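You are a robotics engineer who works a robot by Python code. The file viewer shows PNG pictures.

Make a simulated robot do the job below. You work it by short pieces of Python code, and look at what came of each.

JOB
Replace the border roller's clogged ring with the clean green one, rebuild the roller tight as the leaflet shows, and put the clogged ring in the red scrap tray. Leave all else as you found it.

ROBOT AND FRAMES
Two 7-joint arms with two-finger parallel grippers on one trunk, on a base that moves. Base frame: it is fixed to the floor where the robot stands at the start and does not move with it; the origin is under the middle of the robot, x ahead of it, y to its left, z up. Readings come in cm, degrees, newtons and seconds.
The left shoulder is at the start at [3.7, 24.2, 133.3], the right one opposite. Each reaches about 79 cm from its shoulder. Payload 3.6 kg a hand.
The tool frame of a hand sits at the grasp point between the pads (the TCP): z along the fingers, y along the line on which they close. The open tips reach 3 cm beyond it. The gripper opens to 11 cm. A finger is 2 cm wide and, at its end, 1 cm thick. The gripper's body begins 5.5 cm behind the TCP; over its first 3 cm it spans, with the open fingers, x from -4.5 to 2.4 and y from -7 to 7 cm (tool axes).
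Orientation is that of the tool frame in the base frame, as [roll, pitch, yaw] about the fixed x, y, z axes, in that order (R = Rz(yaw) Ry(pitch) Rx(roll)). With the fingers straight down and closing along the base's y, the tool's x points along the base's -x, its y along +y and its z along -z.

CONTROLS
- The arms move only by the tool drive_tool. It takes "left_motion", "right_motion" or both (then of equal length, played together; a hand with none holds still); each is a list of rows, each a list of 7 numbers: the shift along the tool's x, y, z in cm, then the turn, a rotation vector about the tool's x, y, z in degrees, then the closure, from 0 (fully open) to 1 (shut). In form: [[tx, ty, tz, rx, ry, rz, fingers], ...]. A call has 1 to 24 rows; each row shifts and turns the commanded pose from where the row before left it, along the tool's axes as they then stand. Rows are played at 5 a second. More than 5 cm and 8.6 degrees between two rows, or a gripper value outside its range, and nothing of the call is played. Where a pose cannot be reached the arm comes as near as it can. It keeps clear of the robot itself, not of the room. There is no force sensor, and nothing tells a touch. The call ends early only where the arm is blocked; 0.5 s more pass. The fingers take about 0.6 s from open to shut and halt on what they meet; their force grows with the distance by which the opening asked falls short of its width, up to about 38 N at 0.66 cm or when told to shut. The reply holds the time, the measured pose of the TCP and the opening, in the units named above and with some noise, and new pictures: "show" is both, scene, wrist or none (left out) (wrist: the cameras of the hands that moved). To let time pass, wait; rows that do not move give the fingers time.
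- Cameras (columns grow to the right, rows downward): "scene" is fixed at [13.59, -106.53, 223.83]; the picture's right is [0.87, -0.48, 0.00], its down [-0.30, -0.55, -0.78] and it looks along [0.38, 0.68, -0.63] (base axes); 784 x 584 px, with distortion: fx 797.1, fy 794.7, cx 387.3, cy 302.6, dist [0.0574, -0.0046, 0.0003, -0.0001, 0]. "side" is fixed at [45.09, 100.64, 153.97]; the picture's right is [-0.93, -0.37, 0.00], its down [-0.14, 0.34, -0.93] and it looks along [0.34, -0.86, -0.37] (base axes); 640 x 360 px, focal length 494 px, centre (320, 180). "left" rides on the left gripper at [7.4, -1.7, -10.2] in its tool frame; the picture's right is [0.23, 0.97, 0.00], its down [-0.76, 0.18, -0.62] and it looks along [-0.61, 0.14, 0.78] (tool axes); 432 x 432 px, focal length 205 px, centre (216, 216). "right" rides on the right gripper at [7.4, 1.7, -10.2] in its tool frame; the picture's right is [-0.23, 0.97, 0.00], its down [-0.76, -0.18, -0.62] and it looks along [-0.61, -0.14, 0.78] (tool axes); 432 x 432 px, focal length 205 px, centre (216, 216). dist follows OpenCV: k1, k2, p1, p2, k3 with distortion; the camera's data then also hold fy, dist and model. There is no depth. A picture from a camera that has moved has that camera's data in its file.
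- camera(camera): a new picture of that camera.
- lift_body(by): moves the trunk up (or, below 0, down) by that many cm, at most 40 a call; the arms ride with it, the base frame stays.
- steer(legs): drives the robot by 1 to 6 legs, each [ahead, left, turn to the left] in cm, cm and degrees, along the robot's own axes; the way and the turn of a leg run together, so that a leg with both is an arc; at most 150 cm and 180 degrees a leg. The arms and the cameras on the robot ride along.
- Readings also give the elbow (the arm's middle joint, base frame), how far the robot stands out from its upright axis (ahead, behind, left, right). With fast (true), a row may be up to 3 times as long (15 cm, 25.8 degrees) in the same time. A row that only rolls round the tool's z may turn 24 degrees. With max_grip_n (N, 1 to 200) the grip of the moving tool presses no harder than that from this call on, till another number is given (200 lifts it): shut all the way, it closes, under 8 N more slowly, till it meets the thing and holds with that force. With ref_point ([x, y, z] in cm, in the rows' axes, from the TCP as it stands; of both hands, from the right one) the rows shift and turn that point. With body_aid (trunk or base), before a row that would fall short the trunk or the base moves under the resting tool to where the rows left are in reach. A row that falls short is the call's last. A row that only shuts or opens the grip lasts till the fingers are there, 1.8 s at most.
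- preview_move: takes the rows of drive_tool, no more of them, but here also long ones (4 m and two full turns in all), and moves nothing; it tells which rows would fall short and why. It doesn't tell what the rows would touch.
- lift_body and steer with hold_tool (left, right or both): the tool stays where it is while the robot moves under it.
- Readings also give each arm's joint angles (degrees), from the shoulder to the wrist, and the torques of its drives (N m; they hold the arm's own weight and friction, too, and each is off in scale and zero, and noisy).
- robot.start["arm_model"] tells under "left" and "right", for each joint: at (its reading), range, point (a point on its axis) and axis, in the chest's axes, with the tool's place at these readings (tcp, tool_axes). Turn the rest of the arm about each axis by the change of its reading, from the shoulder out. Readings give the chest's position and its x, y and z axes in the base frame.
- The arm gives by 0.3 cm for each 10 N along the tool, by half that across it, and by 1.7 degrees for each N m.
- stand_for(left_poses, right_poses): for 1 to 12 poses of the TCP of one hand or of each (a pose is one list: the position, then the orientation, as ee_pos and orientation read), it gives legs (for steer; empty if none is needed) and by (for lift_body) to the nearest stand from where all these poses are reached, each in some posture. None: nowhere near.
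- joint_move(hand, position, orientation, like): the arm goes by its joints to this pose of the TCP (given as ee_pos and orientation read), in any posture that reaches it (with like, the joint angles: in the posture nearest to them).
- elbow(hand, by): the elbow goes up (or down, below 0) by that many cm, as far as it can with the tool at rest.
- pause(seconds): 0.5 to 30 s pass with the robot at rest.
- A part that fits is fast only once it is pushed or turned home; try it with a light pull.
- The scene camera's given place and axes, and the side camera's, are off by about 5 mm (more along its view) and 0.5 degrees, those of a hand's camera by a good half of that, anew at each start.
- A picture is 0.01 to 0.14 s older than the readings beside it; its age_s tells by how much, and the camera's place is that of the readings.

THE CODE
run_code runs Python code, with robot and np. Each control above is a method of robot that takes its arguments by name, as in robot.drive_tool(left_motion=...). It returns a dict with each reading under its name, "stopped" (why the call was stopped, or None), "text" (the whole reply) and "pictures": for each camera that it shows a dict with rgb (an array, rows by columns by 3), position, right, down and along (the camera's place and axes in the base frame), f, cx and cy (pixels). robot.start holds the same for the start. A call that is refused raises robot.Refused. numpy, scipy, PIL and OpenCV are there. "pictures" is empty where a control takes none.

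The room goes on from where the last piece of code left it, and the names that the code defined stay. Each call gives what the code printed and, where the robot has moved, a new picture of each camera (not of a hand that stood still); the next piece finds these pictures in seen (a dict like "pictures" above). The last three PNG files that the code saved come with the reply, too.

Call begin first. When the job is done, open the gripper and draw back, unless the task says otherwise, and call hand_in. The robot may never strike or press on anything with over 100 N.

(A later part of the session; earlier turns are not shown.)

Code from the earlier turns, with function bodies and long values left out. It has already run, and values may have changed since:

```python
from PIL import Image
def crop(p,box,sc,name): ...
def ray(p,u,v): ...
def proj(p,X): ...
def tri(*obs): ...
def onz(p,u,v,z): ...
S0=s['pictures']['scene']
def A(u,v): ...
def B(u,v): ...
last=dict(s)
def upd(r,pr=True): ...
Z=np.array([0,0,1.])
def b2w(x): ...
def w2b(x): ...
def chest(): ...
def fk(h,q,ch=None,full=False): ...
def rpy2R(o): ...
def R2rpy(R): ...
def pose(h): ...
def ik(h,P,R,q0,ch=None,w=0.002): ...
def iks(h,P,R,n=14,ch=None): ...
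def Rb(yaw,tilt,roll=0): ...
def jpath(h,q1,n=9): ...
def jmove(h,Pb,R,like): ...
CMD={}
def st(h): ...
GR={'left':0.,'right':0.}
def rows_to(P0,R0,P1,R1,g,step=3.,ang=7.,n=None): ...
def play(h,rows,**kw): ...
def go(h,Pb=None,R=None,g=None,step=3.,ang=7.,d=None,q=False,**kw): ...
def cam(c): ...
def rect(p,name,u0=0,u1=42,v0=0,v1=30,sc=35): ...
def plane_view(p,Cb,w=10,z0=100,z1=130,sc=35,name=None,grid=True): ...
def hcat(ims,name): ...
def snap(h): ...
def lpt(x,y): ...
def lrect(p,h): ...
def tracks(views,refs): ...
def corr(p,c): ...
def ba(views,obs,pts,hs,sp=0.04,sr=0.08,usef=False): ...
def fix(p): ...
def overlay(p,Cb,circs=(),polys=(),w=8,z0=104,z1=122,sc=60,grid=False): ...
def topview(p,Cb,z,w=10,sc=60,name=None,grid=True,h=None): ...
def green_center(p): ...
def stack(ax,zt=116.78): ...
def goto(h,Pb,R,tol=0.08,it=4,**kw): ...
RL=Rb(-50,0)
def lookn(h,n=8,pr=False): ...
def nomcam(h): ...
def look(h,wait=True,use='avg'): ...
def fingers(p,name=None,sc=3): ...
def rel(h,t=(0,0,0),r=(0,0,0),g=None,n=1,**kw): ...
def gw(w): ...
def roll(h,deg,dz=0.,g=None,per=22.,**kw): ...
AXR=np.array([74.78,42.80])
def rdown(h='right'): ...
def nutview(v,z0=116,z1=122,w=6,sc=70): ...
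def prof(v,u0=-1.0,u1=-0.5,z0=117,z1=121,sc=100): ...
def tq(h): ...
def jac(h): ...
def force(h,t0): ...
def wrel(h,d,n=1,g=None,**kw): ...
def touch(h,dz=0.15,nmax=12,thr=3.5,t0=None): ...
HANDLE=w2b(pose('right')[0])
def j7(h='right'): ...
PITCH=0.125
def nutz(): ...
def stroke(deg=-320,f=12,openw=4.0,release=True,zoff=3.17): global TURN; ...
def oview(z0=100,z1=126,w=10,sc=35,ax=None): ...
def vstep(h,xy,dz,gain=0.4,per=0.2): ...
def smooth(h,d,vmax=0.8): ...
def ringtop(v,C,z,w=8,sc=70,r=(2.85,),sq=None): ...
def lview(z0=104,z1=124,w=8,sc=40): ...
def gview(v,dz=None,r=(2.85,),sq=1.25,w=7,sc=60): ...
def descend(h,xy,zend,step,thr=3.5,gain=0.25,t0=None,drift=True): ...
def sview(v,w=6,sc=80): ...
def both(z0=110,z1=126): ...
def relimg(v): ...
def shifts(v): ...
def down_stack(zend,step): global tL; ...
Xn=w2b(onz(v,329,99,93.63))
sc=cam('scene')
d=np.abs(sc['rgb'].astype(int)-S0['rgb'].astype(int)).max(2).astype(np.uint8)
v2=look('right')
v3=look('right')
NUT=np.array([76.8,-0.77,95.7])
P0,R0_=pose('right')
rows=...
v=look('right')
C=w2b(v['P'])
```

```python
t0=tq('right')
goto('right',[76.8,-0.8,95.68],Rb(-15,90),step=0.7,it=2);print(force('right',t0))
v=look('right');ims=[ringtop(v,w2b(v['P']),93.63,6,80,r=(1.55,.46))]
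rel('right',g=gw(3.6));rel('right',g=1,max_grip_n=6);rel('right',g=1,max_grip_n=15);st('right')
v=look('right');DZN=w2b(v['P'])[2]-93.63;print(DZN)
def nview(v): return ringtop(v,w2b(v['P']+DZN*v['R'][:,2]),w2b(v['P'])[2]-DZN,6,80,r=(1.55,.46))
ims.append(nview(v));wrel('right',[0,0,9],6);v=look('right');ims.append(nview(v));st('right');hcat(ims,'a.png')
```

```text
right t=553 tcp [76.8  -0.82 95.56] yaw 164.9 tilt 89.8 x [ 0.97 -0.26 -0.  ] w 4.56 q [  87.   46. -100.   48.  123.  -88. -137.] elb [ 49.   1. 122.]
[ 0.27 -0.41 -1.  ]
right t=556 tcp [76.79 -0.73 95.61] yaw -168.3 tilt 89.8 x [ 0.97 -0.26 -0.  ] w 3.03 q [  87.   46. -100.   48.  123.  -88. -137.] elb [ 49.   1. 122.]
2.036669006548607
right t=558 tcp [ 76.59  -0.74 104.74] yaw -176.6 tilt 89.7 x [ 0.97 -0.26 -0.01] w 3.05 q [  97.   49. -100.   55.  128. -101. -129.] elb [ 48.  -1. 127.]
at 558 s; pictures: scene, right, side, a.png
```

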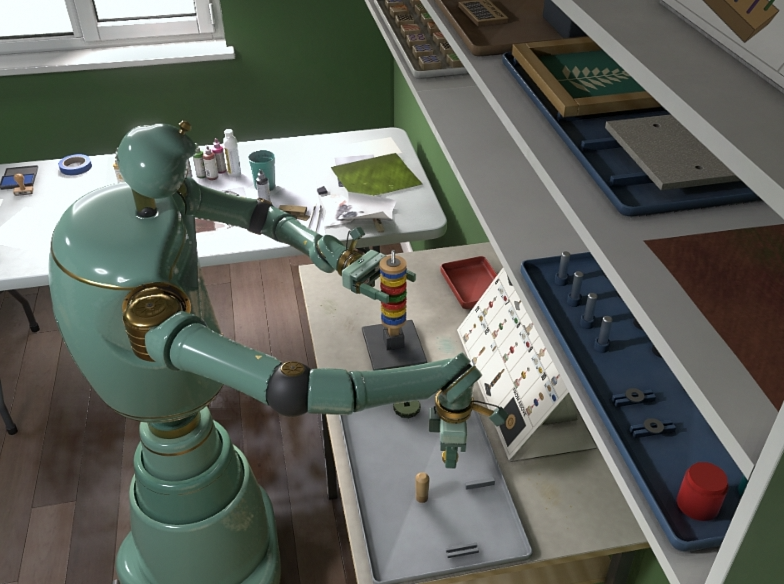

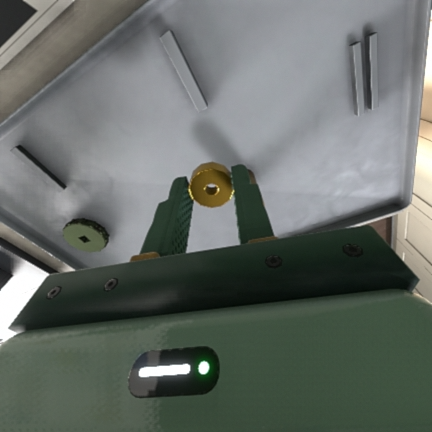

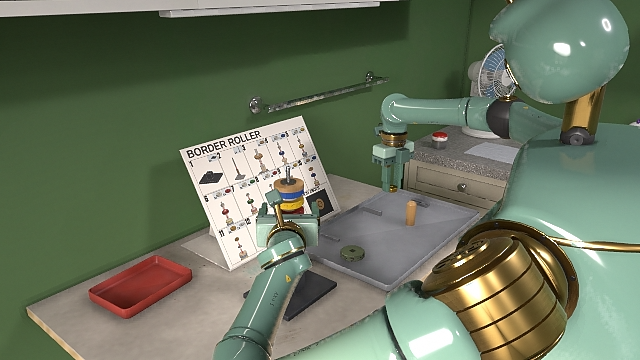

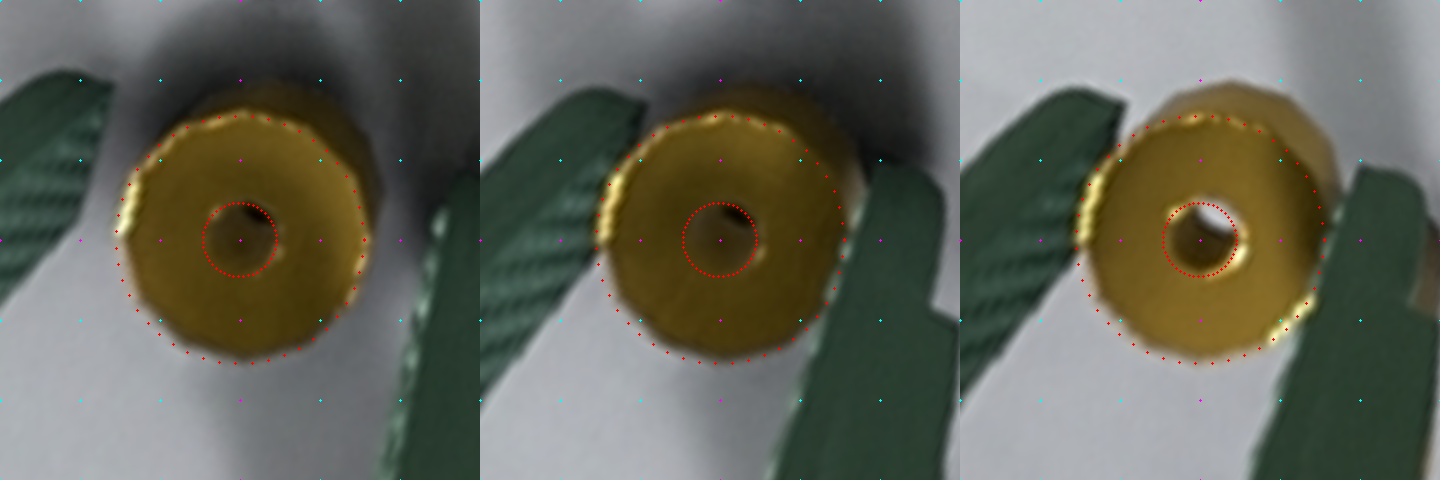

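```python
go('right',[72,14,114],Rb(0,90),q=True)
r=upd(robot.lift_body(by=7,hold_tool='both'));CMD.clear()
goto('left',[74.3,43.28,113.82],RL,step=1)
v=look('left');ims=[nutview(v,111,124,8,50)]
go('right',[73,28,127],Rb(30,90),q=True)
goto('right',[*AXR,126],Rb(50,90),step=2)
v=look('left');ims.append(nutview(v,111,124,8,50));hcat(ims,'a.png')
```

```text
left t=565 tcp [ 74.36  43.18 113.89] yaw -50.3 tilt -0.1 x [0. 0. 1.] w 8.97 q [  46.   26.  -63.   96.   -3.  -10. -123.] elb [ 45.  81. 113.]
right t=571 tcp [ 74.85  42.78 125.95] yaw -130.0 tilt 89.8 x [ 0.64  0.77 -0.  ] w 3.05 q [ 106.    3.  -92.   52.  142. -120. -139.] elb [ 54.  23. 141.]
at 572 s; pictures: scene, right, left, side, a.png
```

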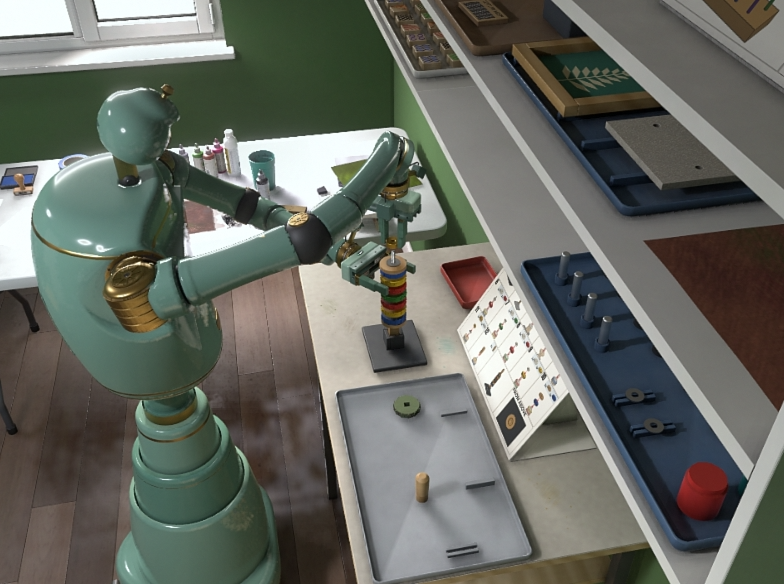

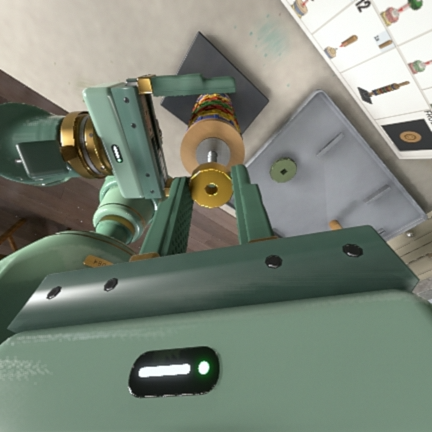

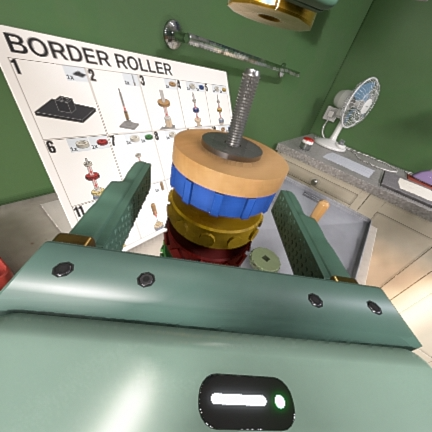

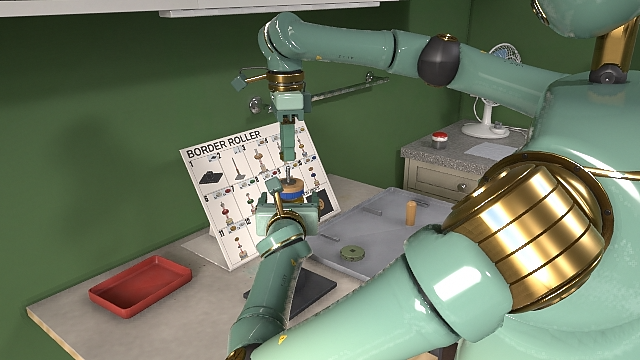

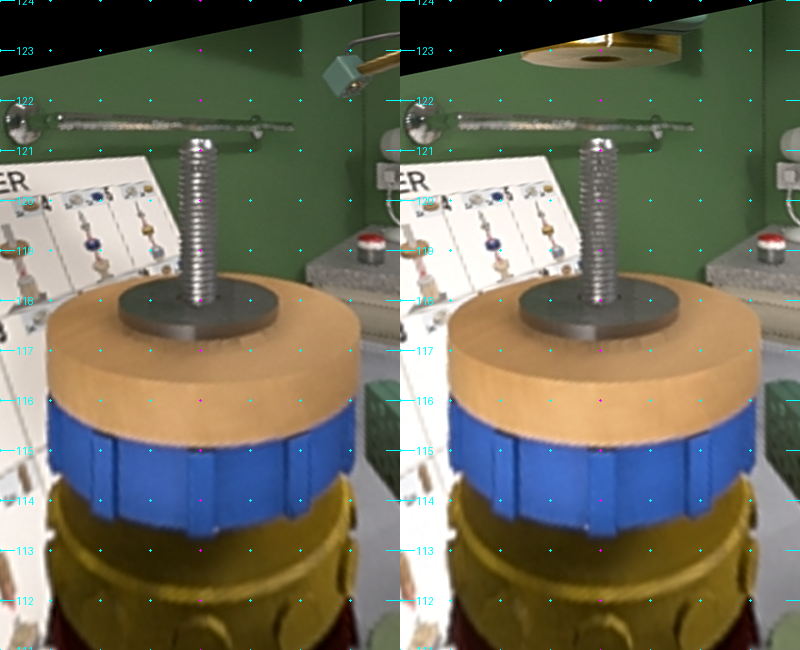

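```python
wrel('right',[0,0,-1.35],5)
def align_views():
    v=look('left');o=look('right',False);print(w2b(o['P']))
    C=w2b(o['P']+2.6*o['R'][:,2])[:2]
    return [nutview(v,119,123.5,5,110),overlay(o,C,[],w=5,z0=115,z1=126,sc=80,grid=True)]
hcat(align_views(),'a.png')
```

```text
[ 74.85  42.67 124.45]
at 573 s; pictures: scene, right, side, a.png
```

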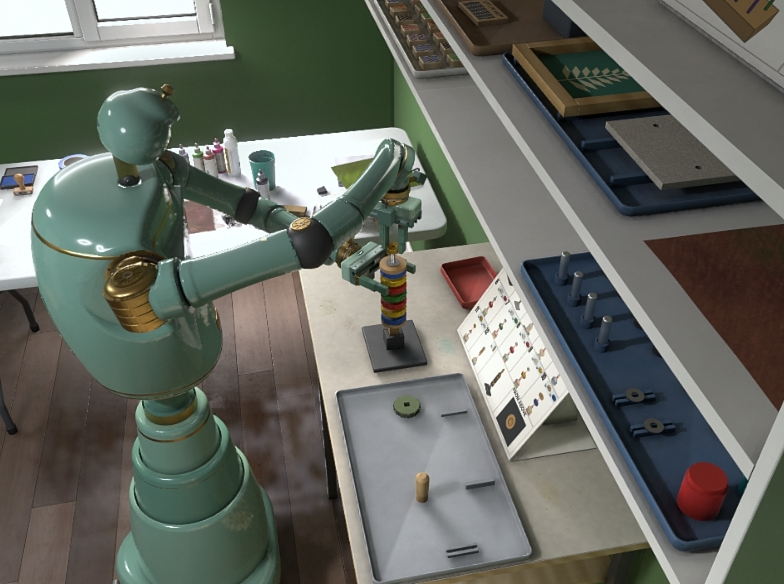

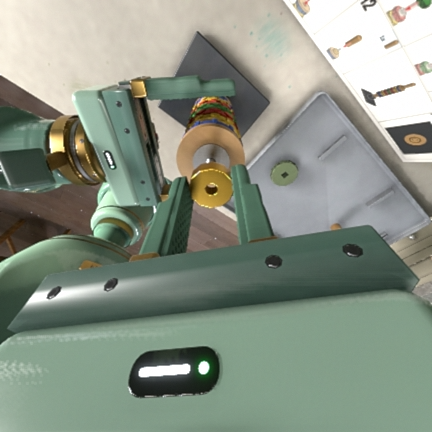

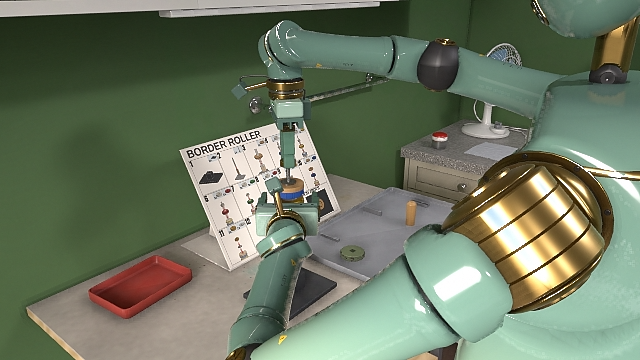

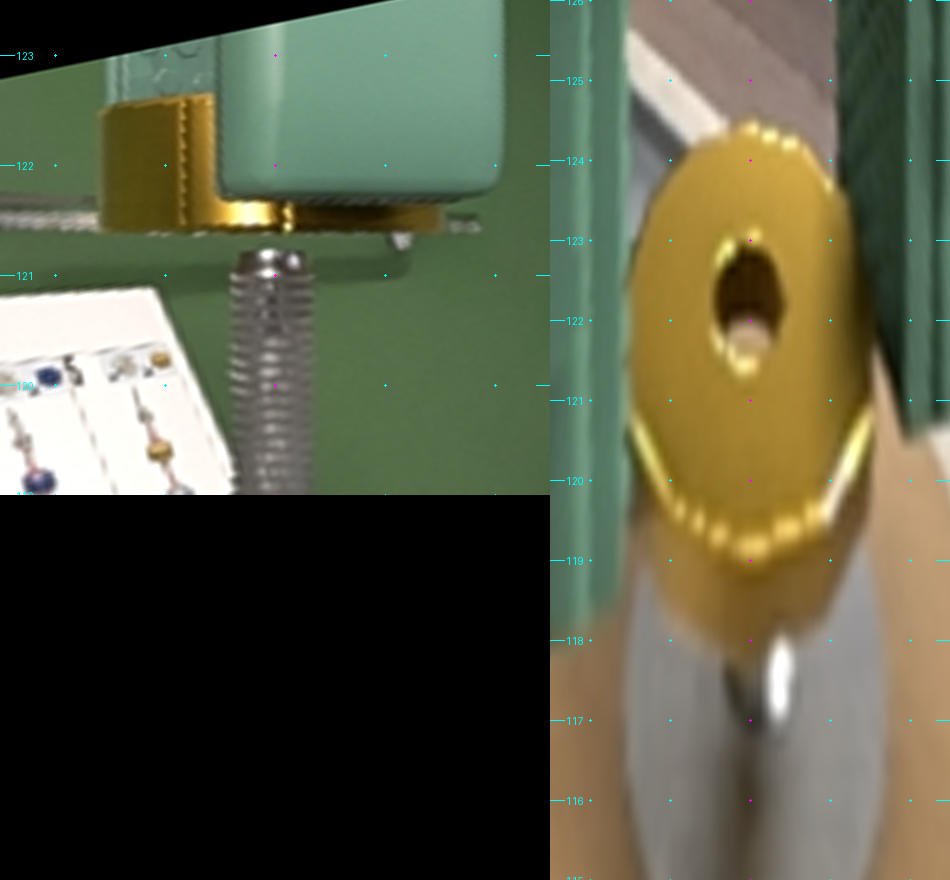

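```python
wrel('right',[-0.07,0.09,0]);ims=align_views();t0=tq('right')
for i in range(7):
    wrel('right',[0,0,-0.12]);F=force('right',t0);print(w2b(pose('right')[0]),F)
    if F[2]<-2.5:break
ims+=align_views();hcat(ims,'a.png')
```

```text
[ 74.8   42.86 124.61]
[ 74.75  42.9  124.5 ] [ 0.26 -0.01 -0.26]
[ 74.73  42.84 124.33] [ 0.33  0.44 -0.06]
[ 74.86  42.79 124.24] [-0.92 -0.12 -0.73]
[ 74.81  42.77 124.1 ] [ 0.44  0.56 -0.17]
[ 74.84  42.77 123.89] [ 0.    0.18 -0.7 ]
[ 74.75  42.81 123.95] [ 0.27  0.56 -1.09]
[ 74.65  42.88 123.74] [ 0.31  0.44 -0.37]
[ 74.71  42.89 123.76]
at 578 s; pictures: scene, right, side, a.png
```

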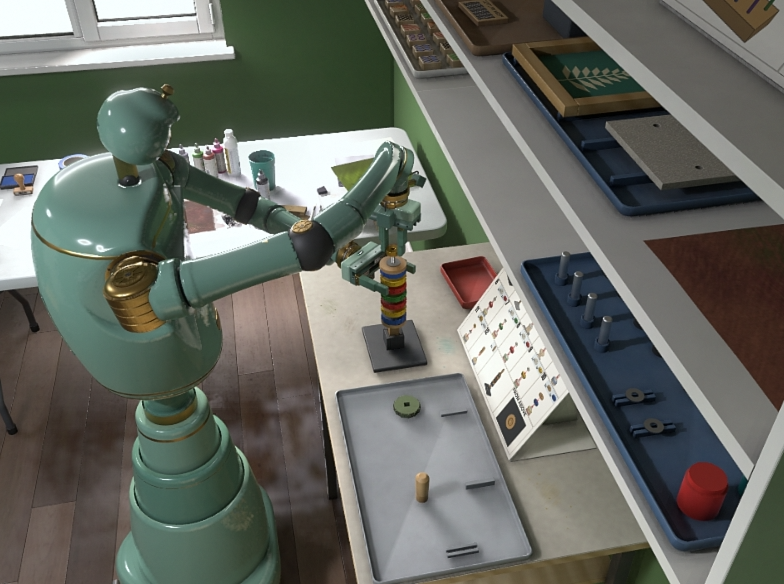

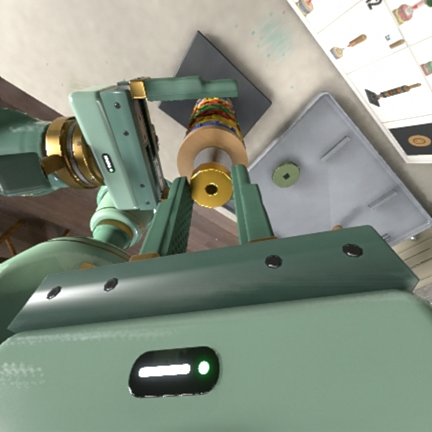

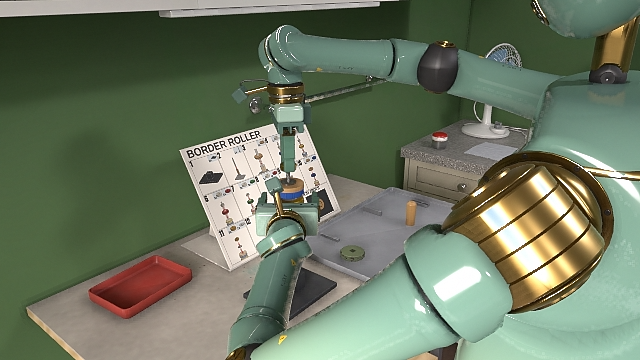

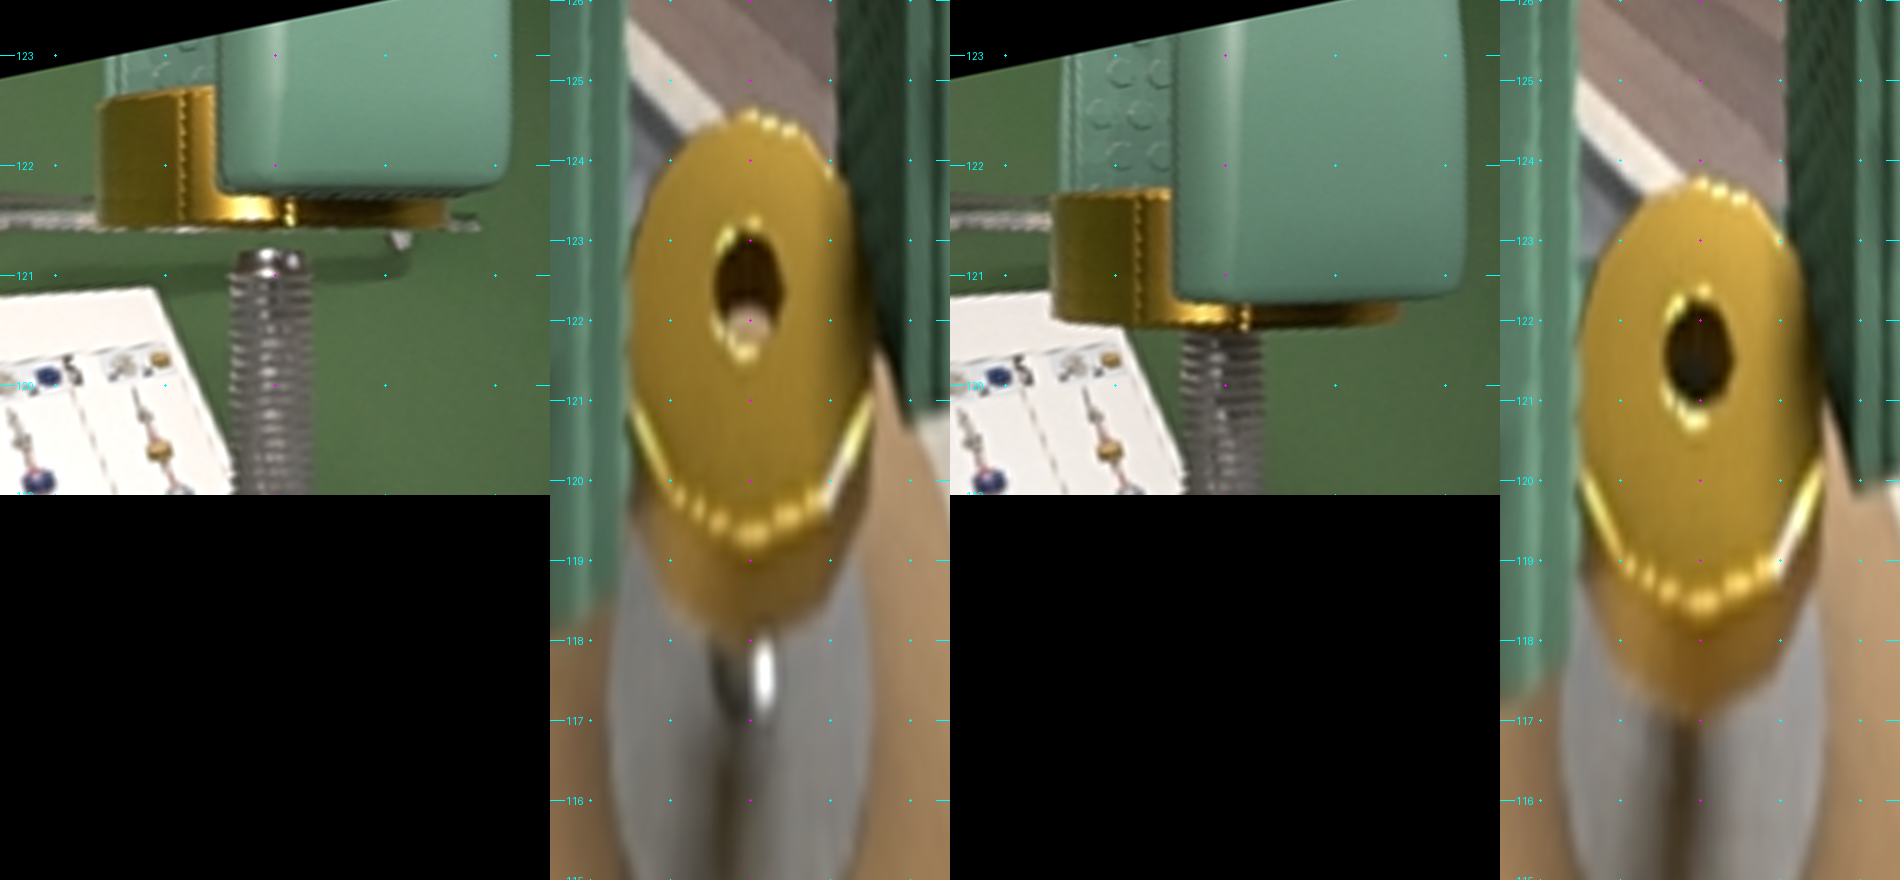

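```python
XYN=np.array([74.78,42.82])
ok=descend('right',XYN,122.1,0.3,t0=t0,thr=2.5,gain=0.15)
if ok: print(touch('right',0.08,10,2.2,t0))
rel('left',g=gw(6.5));rel('left',g=1,max_grip_n=6);rel('left',g=1,max_grip_n=38);st('left');tL0=tq('left');st('right');print(force('right',t0))
v=look('left');hcat([nutview(v,115,123,7,90)],'a.png')
```

```text
[ 74.69  42.71 123.38] [-0.97 -0.24 -0.29]
[ 74.68  42.86 123.2 ] [-0.29  0.28 -0.15]
[ 74.88  42.91 122.86] [-0.08  0.34  0.01]
[ 74.93  42.9  122.54] [-0.34 -0.08  0.58]
[ 74.73  42.84 122.32] [-0.81  0.17 -0.06]
[ 74.87  42.69 122.11] [-0.24  0.68  0.08]
0 [ 74.85  42.71 122.11] [-0.21  0.39  0.66]
1 [ 74.68  42.7  121.96] [0.54 0.4  0.53]
2 [ 74.76  42.77 121.82] [-0.42  0.14 -0.16]
3 [ 74.89  42.82 121.62] [-0.52  0.27 -0.39]
4 [ 74.87  42.82 121.62] [ 0.12  0.84 -2.22]
True
left t=587 tcp [ 74.27  43.21 113.87] yaw -50.3 tilt -0.0 x [0. 0. 1.] w 5.87 q [  46.   26.  -63.   95.   -3.  -10. -123.] elb [ 45.  81. 113.]
right t=587 tcp [ 74.88  42.84 121.62] yaw -130.0 tilt 89.7 x [ 0.64  0.77 -0.01] w 2.92 q [ 101.    4.  -92.   55.  136. -116. -140.] elb [ 55.  22. 138.]
[ 1.1   0.08 -2.15]
at 587 s; pictures: scene, right, left, side, a.png
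```

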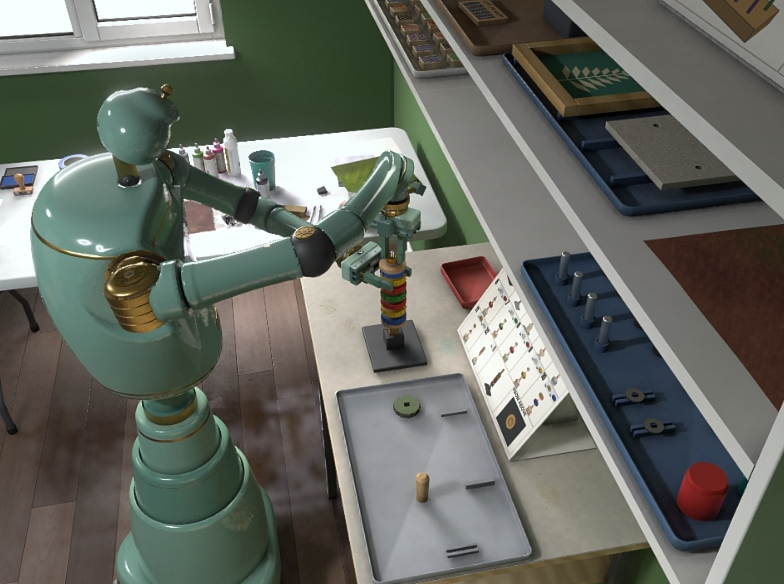

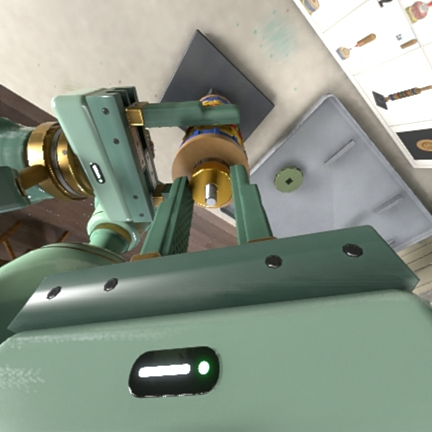

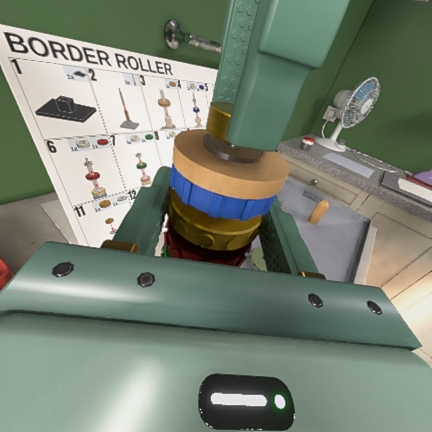

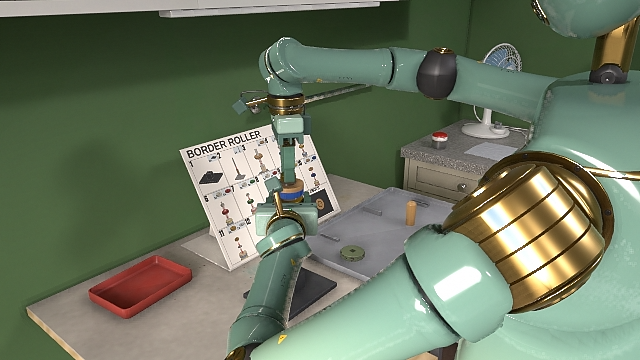

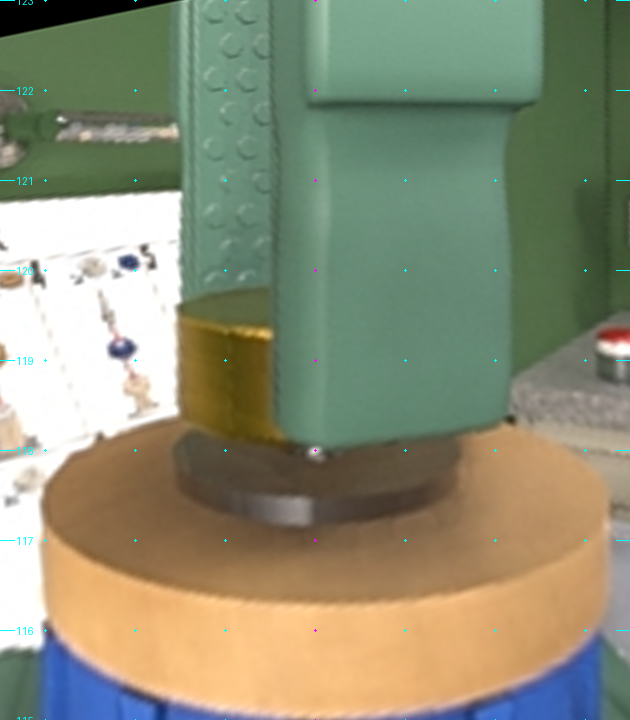

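```python
TT=0
def turn_cw(deg,chunk=100,lim=0.2):
    global TT
    done=0
    while done<deg-1e-6:
        a=min(chunk,deg-done);n=int(np.ceil(a/16))
        play('right',[[0,0,a/360*PITCH/n,0,0,a/n,1]]*n);CMD.clear();done+=a;TT+=a
        t=tq('right');print('TT',TT,'j7',j7(),'t7',t[6],'p',w2b(pose('right')[0]),'w',last['right_gripper_width'],'FL',force('left',tL0))
        if t[6]>lim: return False
    return True
def regrip(back=300,f=20):
    rel('right',g=gw(4.0));v=look('left');im=nutview(v,116,122,5,70)
    roll('right',-back,per=23.9)
    p=w2b(pose('right')[0]);e=np.r_[XYN,max(121.62-TT/360*PITCH,121.17)]-p;wrel('right',e*0.6)
    rel('right',g=1,max_grip_n=f);return im
ims=[]
turn_cw(300);ims.append(regrip());turn_cw(300);ims.append(regrip());hcat(ims,'a.png')
```

```text
TT 100 j7 -47.7 t7 -0.04 p [ 74.85  42.83 121.57] w 2.92 FL [ 0.85 -0.65 -1.54]
TT 200 j7 51.0 t7 -0.04 p [ 74.67  42.78 121.63] w 2.92 FL [-0.95  1.16 -1.33]
TT 300 j7 150.1 t7 0.02 p [ 74.65  42.75 121.59] w 2.92 FL [-0.74  1.33 -1.18]
TT 400 j7 -34.1 t7 0.0 p [ 74.75  42.89 121.48] w 3.11 FL [-0.15 -0.21 -1.55]
TT 500 j7 55.8 t7 0.05 p [ 74.72  42.88 121.46] w 3.11 FL [ 0.25  0.01 -1.7 ]
TT 600 j7 150.2 t7 0.05 p [ 74.78  42.79 121.48] w 3.11 FL [-0.03  1.5  -1.65]
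at 610 s; pictures: scene, side, a.png
```

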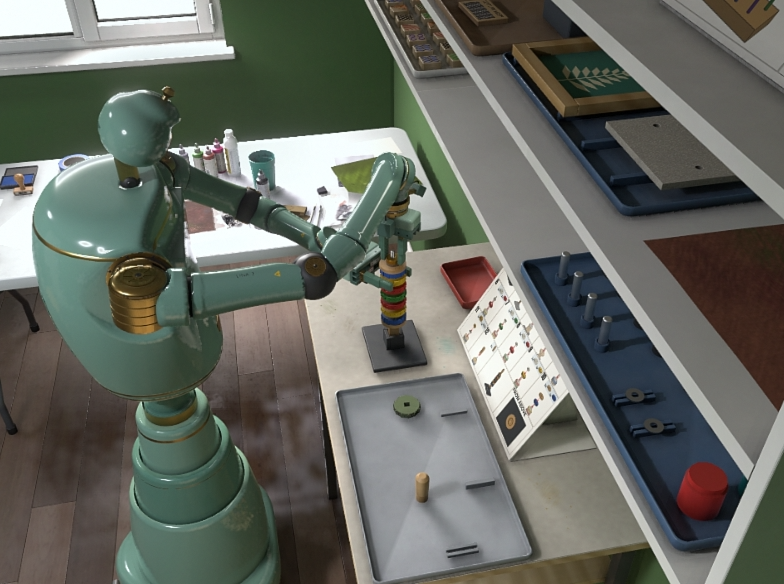

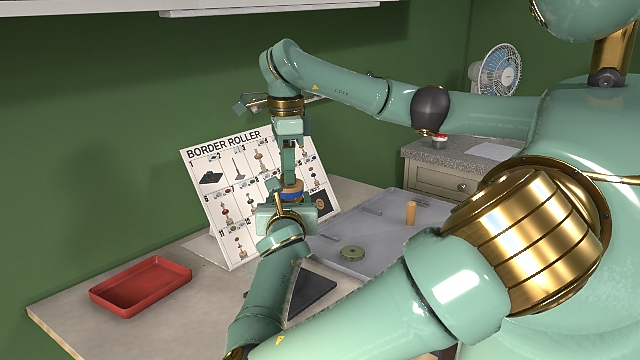

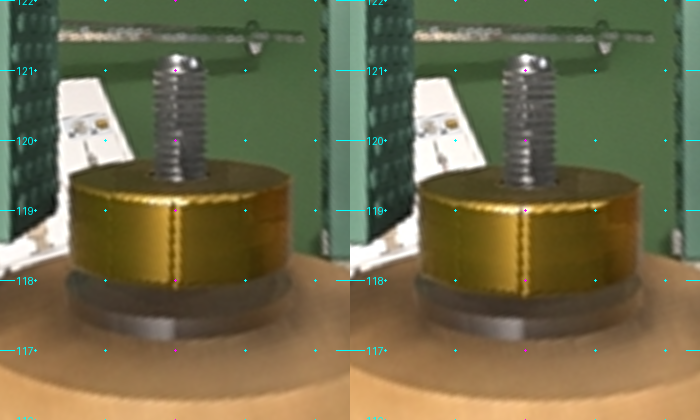

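```python
ims=[]
ok=turn_cw(300)
if ok: ims.append(regrip());ok=turn_cw(300,50)
if ok: ims.append(regrip());ok=turn_cw(300,15,0.15)
print(ok);v=look('left');ims.append(nutview(v,116,122,5,70));hcat(ims,'a.png')
```

```text
TT 700 j7 -33.9 t7 -0.02 p [ 74.82  42.82 121.38] w 3.11 FL [-0.4   1.4  -0.78]
TT 800 j7 56.2 t7 0.04 p [ 74.78  42.84 121.28] w 2.88 FL [-1.85  1.83 -4.65]
TT 900 j7 149.6 t7 -0.03 p [ 74.73  42.89 121.35] w 2.87 FL [ 0.   -1.23 -2.01]
TT 950 j7 -79.0 t7 0.03 p [ 74.63  42.74 121.3 ] w 3.11 FL [ 1.21  1.13 -1.55]
TT 1000 j7 -33.7 t7 0.01 p [ 74.65  42.69 121.27] w 3.11 FL [ 1.96 -1.11 -1.65]
TT 1050 j7 11.5 t7 0.05 p [ 74.65  42.8  121.25] w 3.11 FL [-1.39  0.04 -1.09]
TT 1100 j7 57.2 t7 0.02 p [ 74.66  42.84 121.29] w 3.11 FL [-0.51 -0.02 -1.51]
TT 1150 j7 101.0 t7 0.08 p [ 74.76  42.95 121.07] w 3.09 FL [-0.41  0.82  0.07]
TT 1200 j7 149.2 t7 -0.01 p [ 74.79  42.98 121.06] w 3.09 FL [0.59 1.43 0.92]
TT 1215 j7 -110.3 t7 -0.04 p [ 74.81  42.76 121.37] w 3.09 FL [0.21 0.41 1.21]
TT 1230 j7 -96.9 t7 0.03 p [ 74.72  42.74 121.38] w 3.09 FL [0.36 1.5  1.73]
TT 1245 j7 -83.8 t7 0.06 p [ 74.81  42.71 121.36] w 3.09 FL [ 1.57 -0.91  1.21]
TT 1260 j7 -70.4 t7 0.05 p [ 74.69  42.68 121.37] w 3.09 FL [-1.09  2.22  1.69]
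TT 1275 j7 -56.6 t7 0.03 p [ 74.71  42.69 121.31] w 3.09 FL [-0.45  2.02  1.58]
TT 1290 j7 -42.6 t7 0.09 p [ 74.73  42.84 121.21] w 3.09 FL [ 1.86 -0.16  1.39]
TT 1305 j7 -29.3 t7 0.01 p [ 74.72  42.86 121.2 ] w 3.09 FL [1.81 0.07 1.42]
TT 1320 j7 -15.9 t7 0.09 p [ 74.74  42.82 121.2 ] w 3.09 FL [0.55 1.5  1.65]
TT 1335 j7 -2.2 t7 0.09 p [ 74.7   42.78 121.11] w 3.09 FL [0.72 0.88 1.47]
TT 1350 j7 11.5 t7 0.03 p [ 74.66  42.8  121.1 ] w 3.09 FL [ 1.66 -0.17  1.25]
TT 1365 j7 24.9 t7 -0.01 p [ 74.79  42.7  121.21] w 3.09 FL [-0.71  2.38  1.88]
TT 1380 j7 38.7 t7 0.01 p [ 74.75  42.73 121.2 ] w 3.09 FL [-0.51  2.19  1.63]
TT 1395 j7 52.2 t7 0.03 p [ 74.66  42.74 121.26] w 3.11 FL [ 2.52 -1.01  1.17]
TT 1410 j7 64.4 t7 0.04 p [ 74.6   42.71 121.11] w 2.91 FL [-0.06  0.04  0.93]
TT 1425 j7 77.9 t7 0.15 p [ 74.56  42.77 121.18] w 2.91 FL [-1.76  0.7   1.23]
TT 1440 j7 91.4 t7 0.15 p [ 74.54  42.8  121.18] w 2.91 FL [-1.14  1.15  1.05]
TT 1455 j7 106.2 t7 0.18 p [ 74.58  42.82 121.17] w 2.91 FL [ 0.6  -0.29  0.92]
False
at 647 s; pictures: scene, right, left, side, a.png
```

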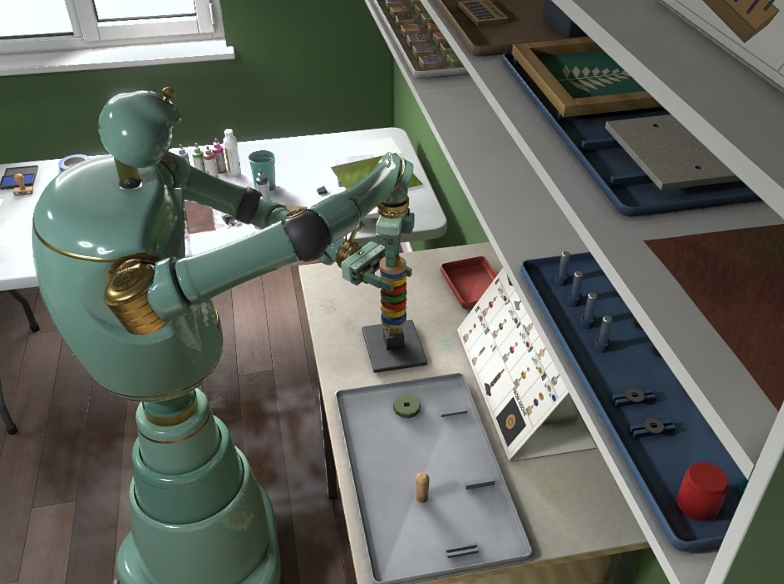

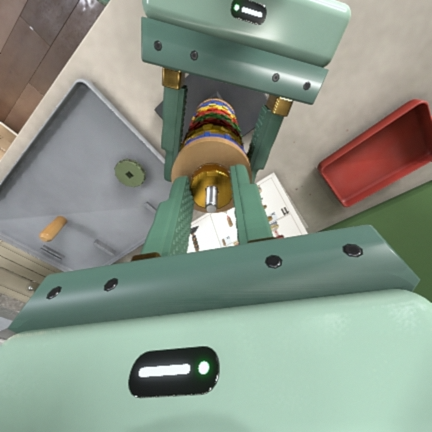

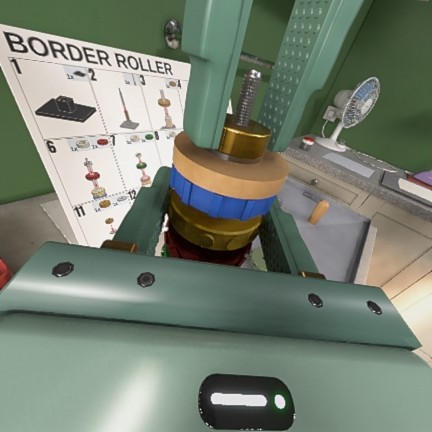

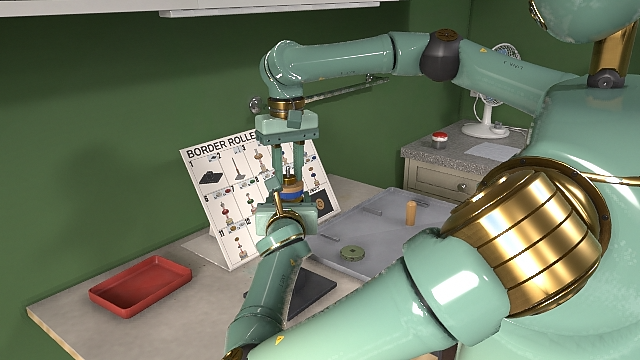

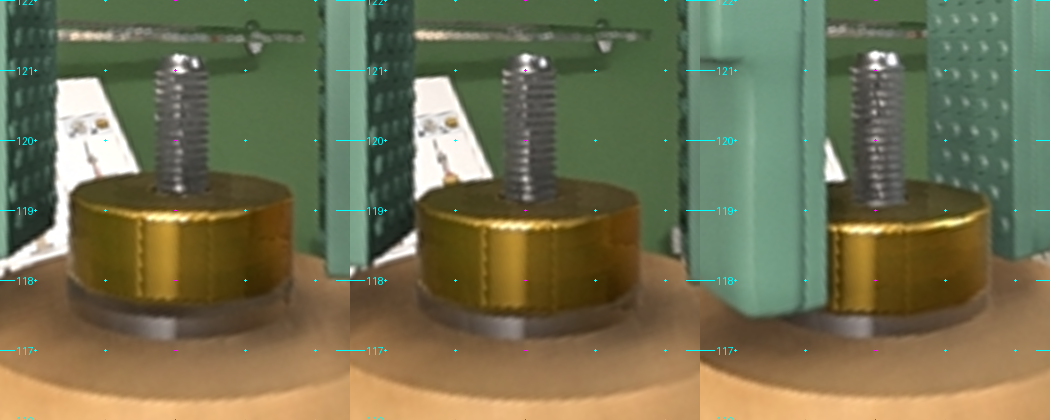

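```python
ims=[regrip(180,38)];print(last['right_gripper_width'],tq('right'))
ok=turn_cw(120,6,0.45)
print(ok,tq('right'),tq('left'));v=look('left');ims.append(nutview(v,116,122,5,70));hcat(ims,'a.png')
```

```text
2.86 [19.94 -0.03  6.38  2.    0.06  0.09  0.06]
TT 1461 j7 -49.8 t7 0.23 p [ 74.77  42.83 120.95] w 2.86 FL [ 0.19 -0.17  1.31]
TT 1467 j7 -44.3 t7 0.3 p [ 74.76  42.82 120.95] w 2.86 FL [-1.42  1.39  1.33]
TT 1473 j7 -39.0 t7 0.33 p [ 74.74  42.81 120.95] w 2.86 FL [-0.05  0.88  1.2 ]
TT 1479 j7 -33.7 t7 0.35 p [ 74.75  42.81 120.95] w 2.86 FL [-0.76  1.73  1.21]
TT 1485 j7 -28.5 t7 0.4 p [ 74.78  42.79 120.95] w 2.86 FL [-0.36  0.75  1.36]
TT 1491 j7 -23.1 t7 0.4 p [ 74.77  42.78 120.95] w 2.86 FL [-0.62  1.59  1.19]
TT 1497 j7 -17.7 t7 0.5 p [ 74.78  42.78 120.95] w 2.86 FL [ 0.62 -0.59  1.19]
False [19.97  0.5   6.36  0.2  -0.29  0.3   0.5 ] [17.53 -0.06  3.66  4.6  -0.02  0.31  0.  ]
at 655 s; pictures: scene, right, left, side, a.png
```

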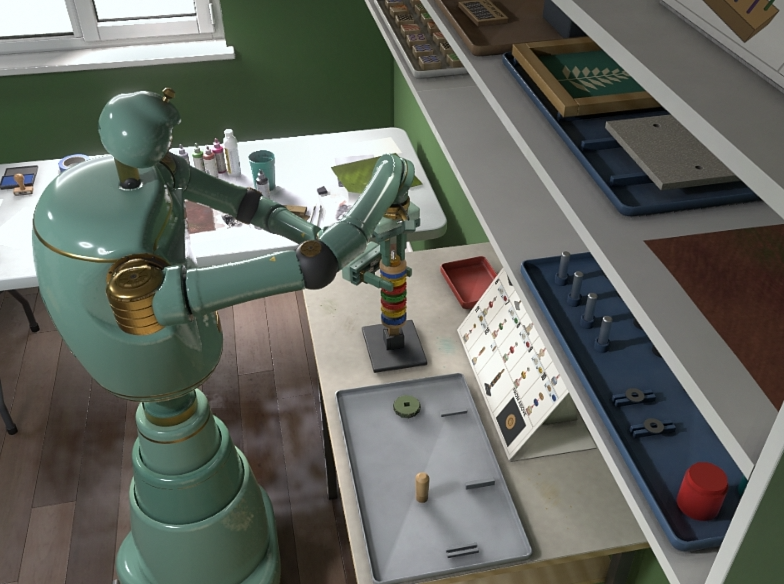

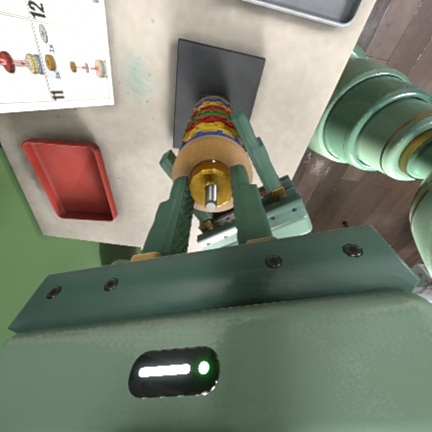

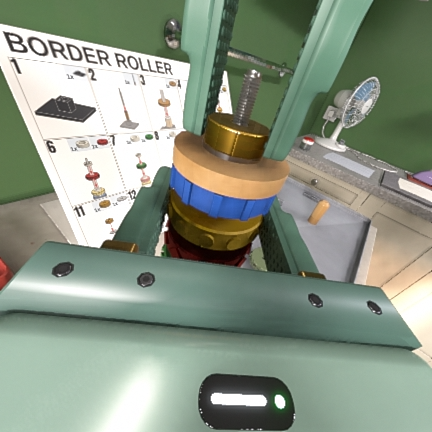

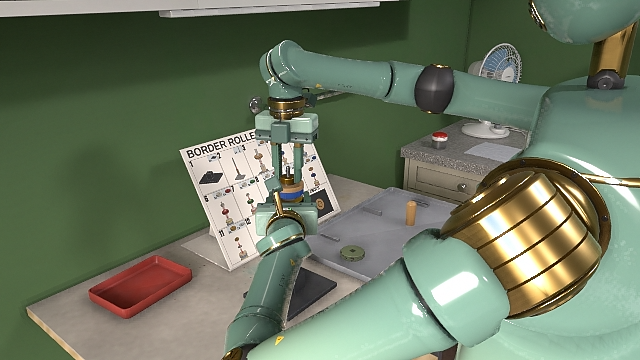

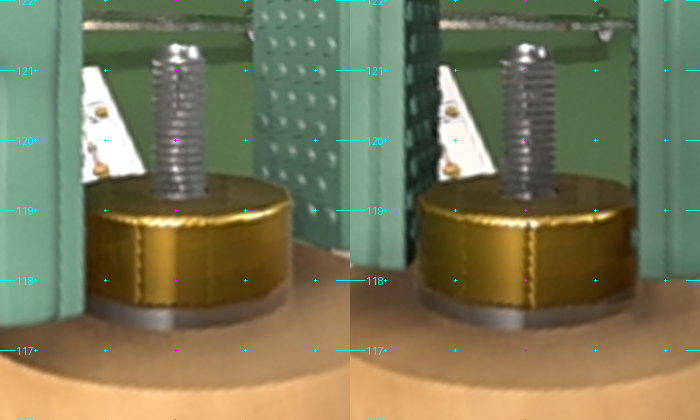

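```python
rel('right',r=(0,0,-1));rel('right',g=gw(4.0));rel('right',g=gw(5));v=look('left');ims=[nutview(v,114,123,7,70)]
wrel('right',[0,0,6],4)
go('right',[72,22,126],Rb(-15,90),q=True)
go('right',[70.9,-2.1,108],Rb(-15,90),q=True)
goto('right',[70.9,-2.12,104],Rb(-15,90),step=2)
v=look('right');C=w2b(v['P']);print(C);ims.append(ringtop(v,C,99.27,6,80,r=(.68,)));hcat(ims,'a.png')
```

```text
right t=668 tcp [ 71.03  -2.25 104.17] yaw 165.4 tilt 89.9 x [ 0.97 -0.25 -0.  ] w 4.99 q [  56.   51.  -46.   65.  102. -114. -123.] elb [ 42.  -2. 123.]
[ 71.    -2.18 104.17]
at 668 s; pictures: scene, right, left, side, a.png
```

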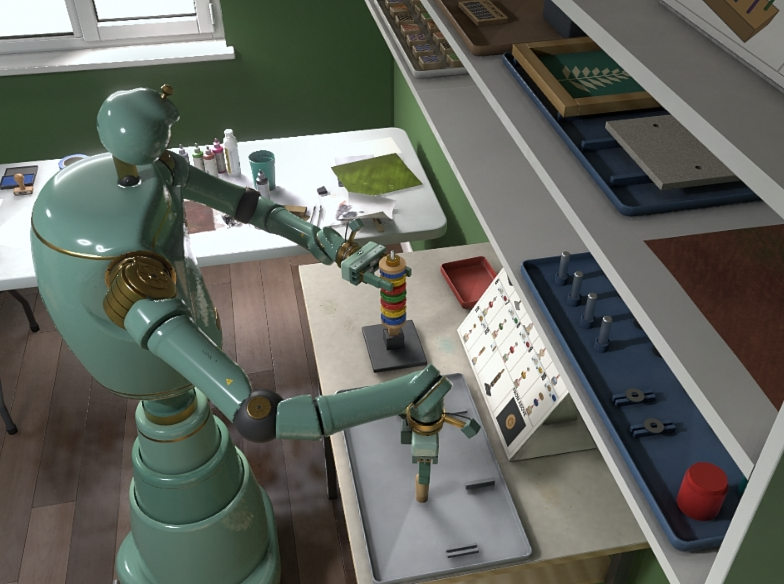

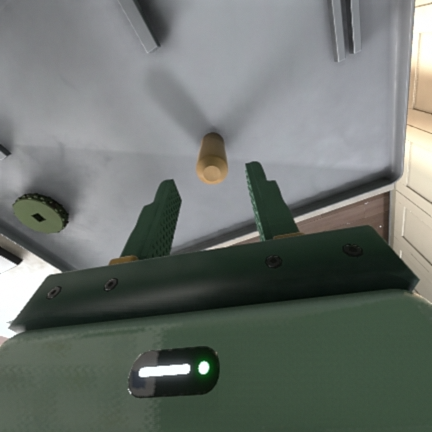

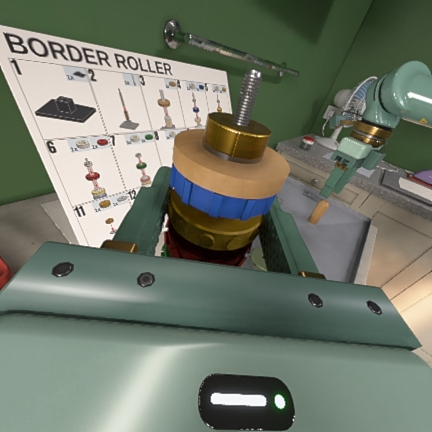

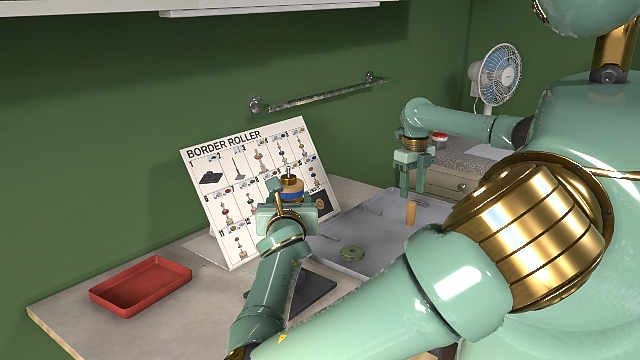

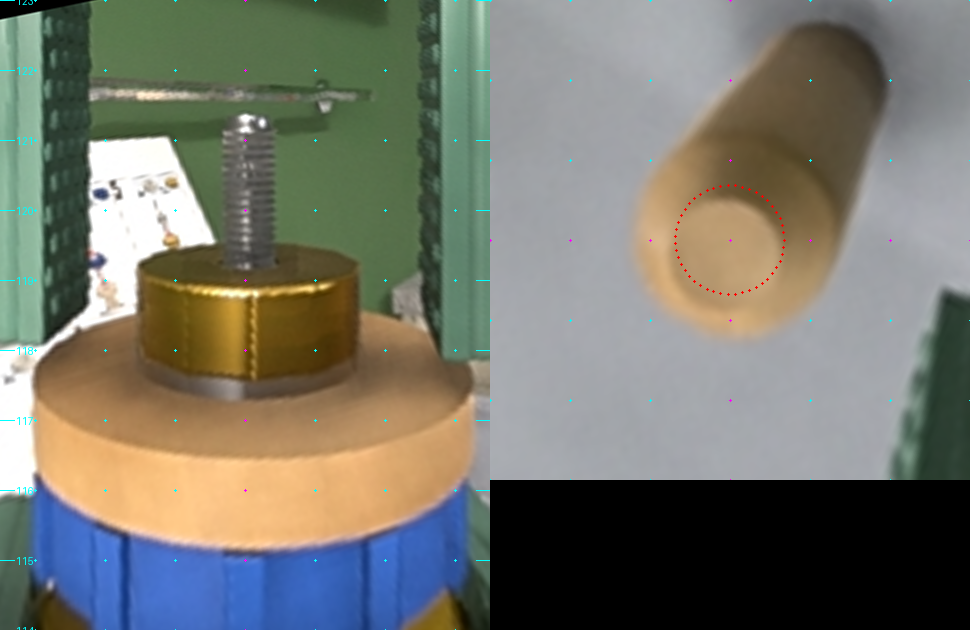

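```python
goto('right',[70.87,-2.13,97.35],Rb(-15,90),step=1.2,it=3)
v=look('right');ims=[ringtop(v,w2b(v['P']),99.27,5,80,r=(.68,))]
rel('right',g=gw(3.2));rel('right',g=1,max_grip_n=5);rel('right',g=1,max_grip_n=25);st('right')
wrel('right',[0,0,6],5);v=look('right');ims.append(ringtop(v,w2b(v['P']),w2b(v['P'])[2]+1.92,5,80,r=(.68,)))
rel('left',g=gw(6.3));rel('left',g=gw(7))
go('right',[72,20,126],Rb(10,90),q=True)
go('right',[73,32,128],Rb(40,90),q=True)
goto('right',[74.78,42.8,127.3],Rb(50,90),step=2)
def align_views(z0=119,z1=123.5):
    v=look('left');o=look('right',False);print(w2b(o['P']))
    C=w2b(o['P']+4.8*o['R'][:,2])[:2]
    return [nutview(v,z0,z1,5,110),overlay(o,C,[],w=5,z0=113,z1=126,sc=60,grid=True)]
hcat(ims+align_views(),'a.png')
```

```text
right t=671 tcp [70.88 -2.16 97.39] yaw -104.9 tilt 89.8 x [ 0.97 -0.26  0.  ] w 4.99 q [  51.   47.  -45.   58.   93. -103. -132.] elb [ 42.  -0. 120.]
right t=674 tcp [70.87 -2.13 97.39] yaw -105.0 tilt 89.9 x [ 0.97 -0.26  0.  ] w 2.57 q [  51.   47.  -45.   57.   93. -103. -132.] elb [ 42.  -0. 120.]
right t=684 tcp [ 74.85  42.74 127.23] yaw -130.1 tilt 89.9 x [ 0.64  0.76 -0.  ] w 2.57 q [  98.    0.  -68.   50.  135. -143. -124.] elb [ 55.  24. 137.]
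[ 74.83  42.74 127.28]
at 685 s; pictures: scene, right, left, side, a.png
```

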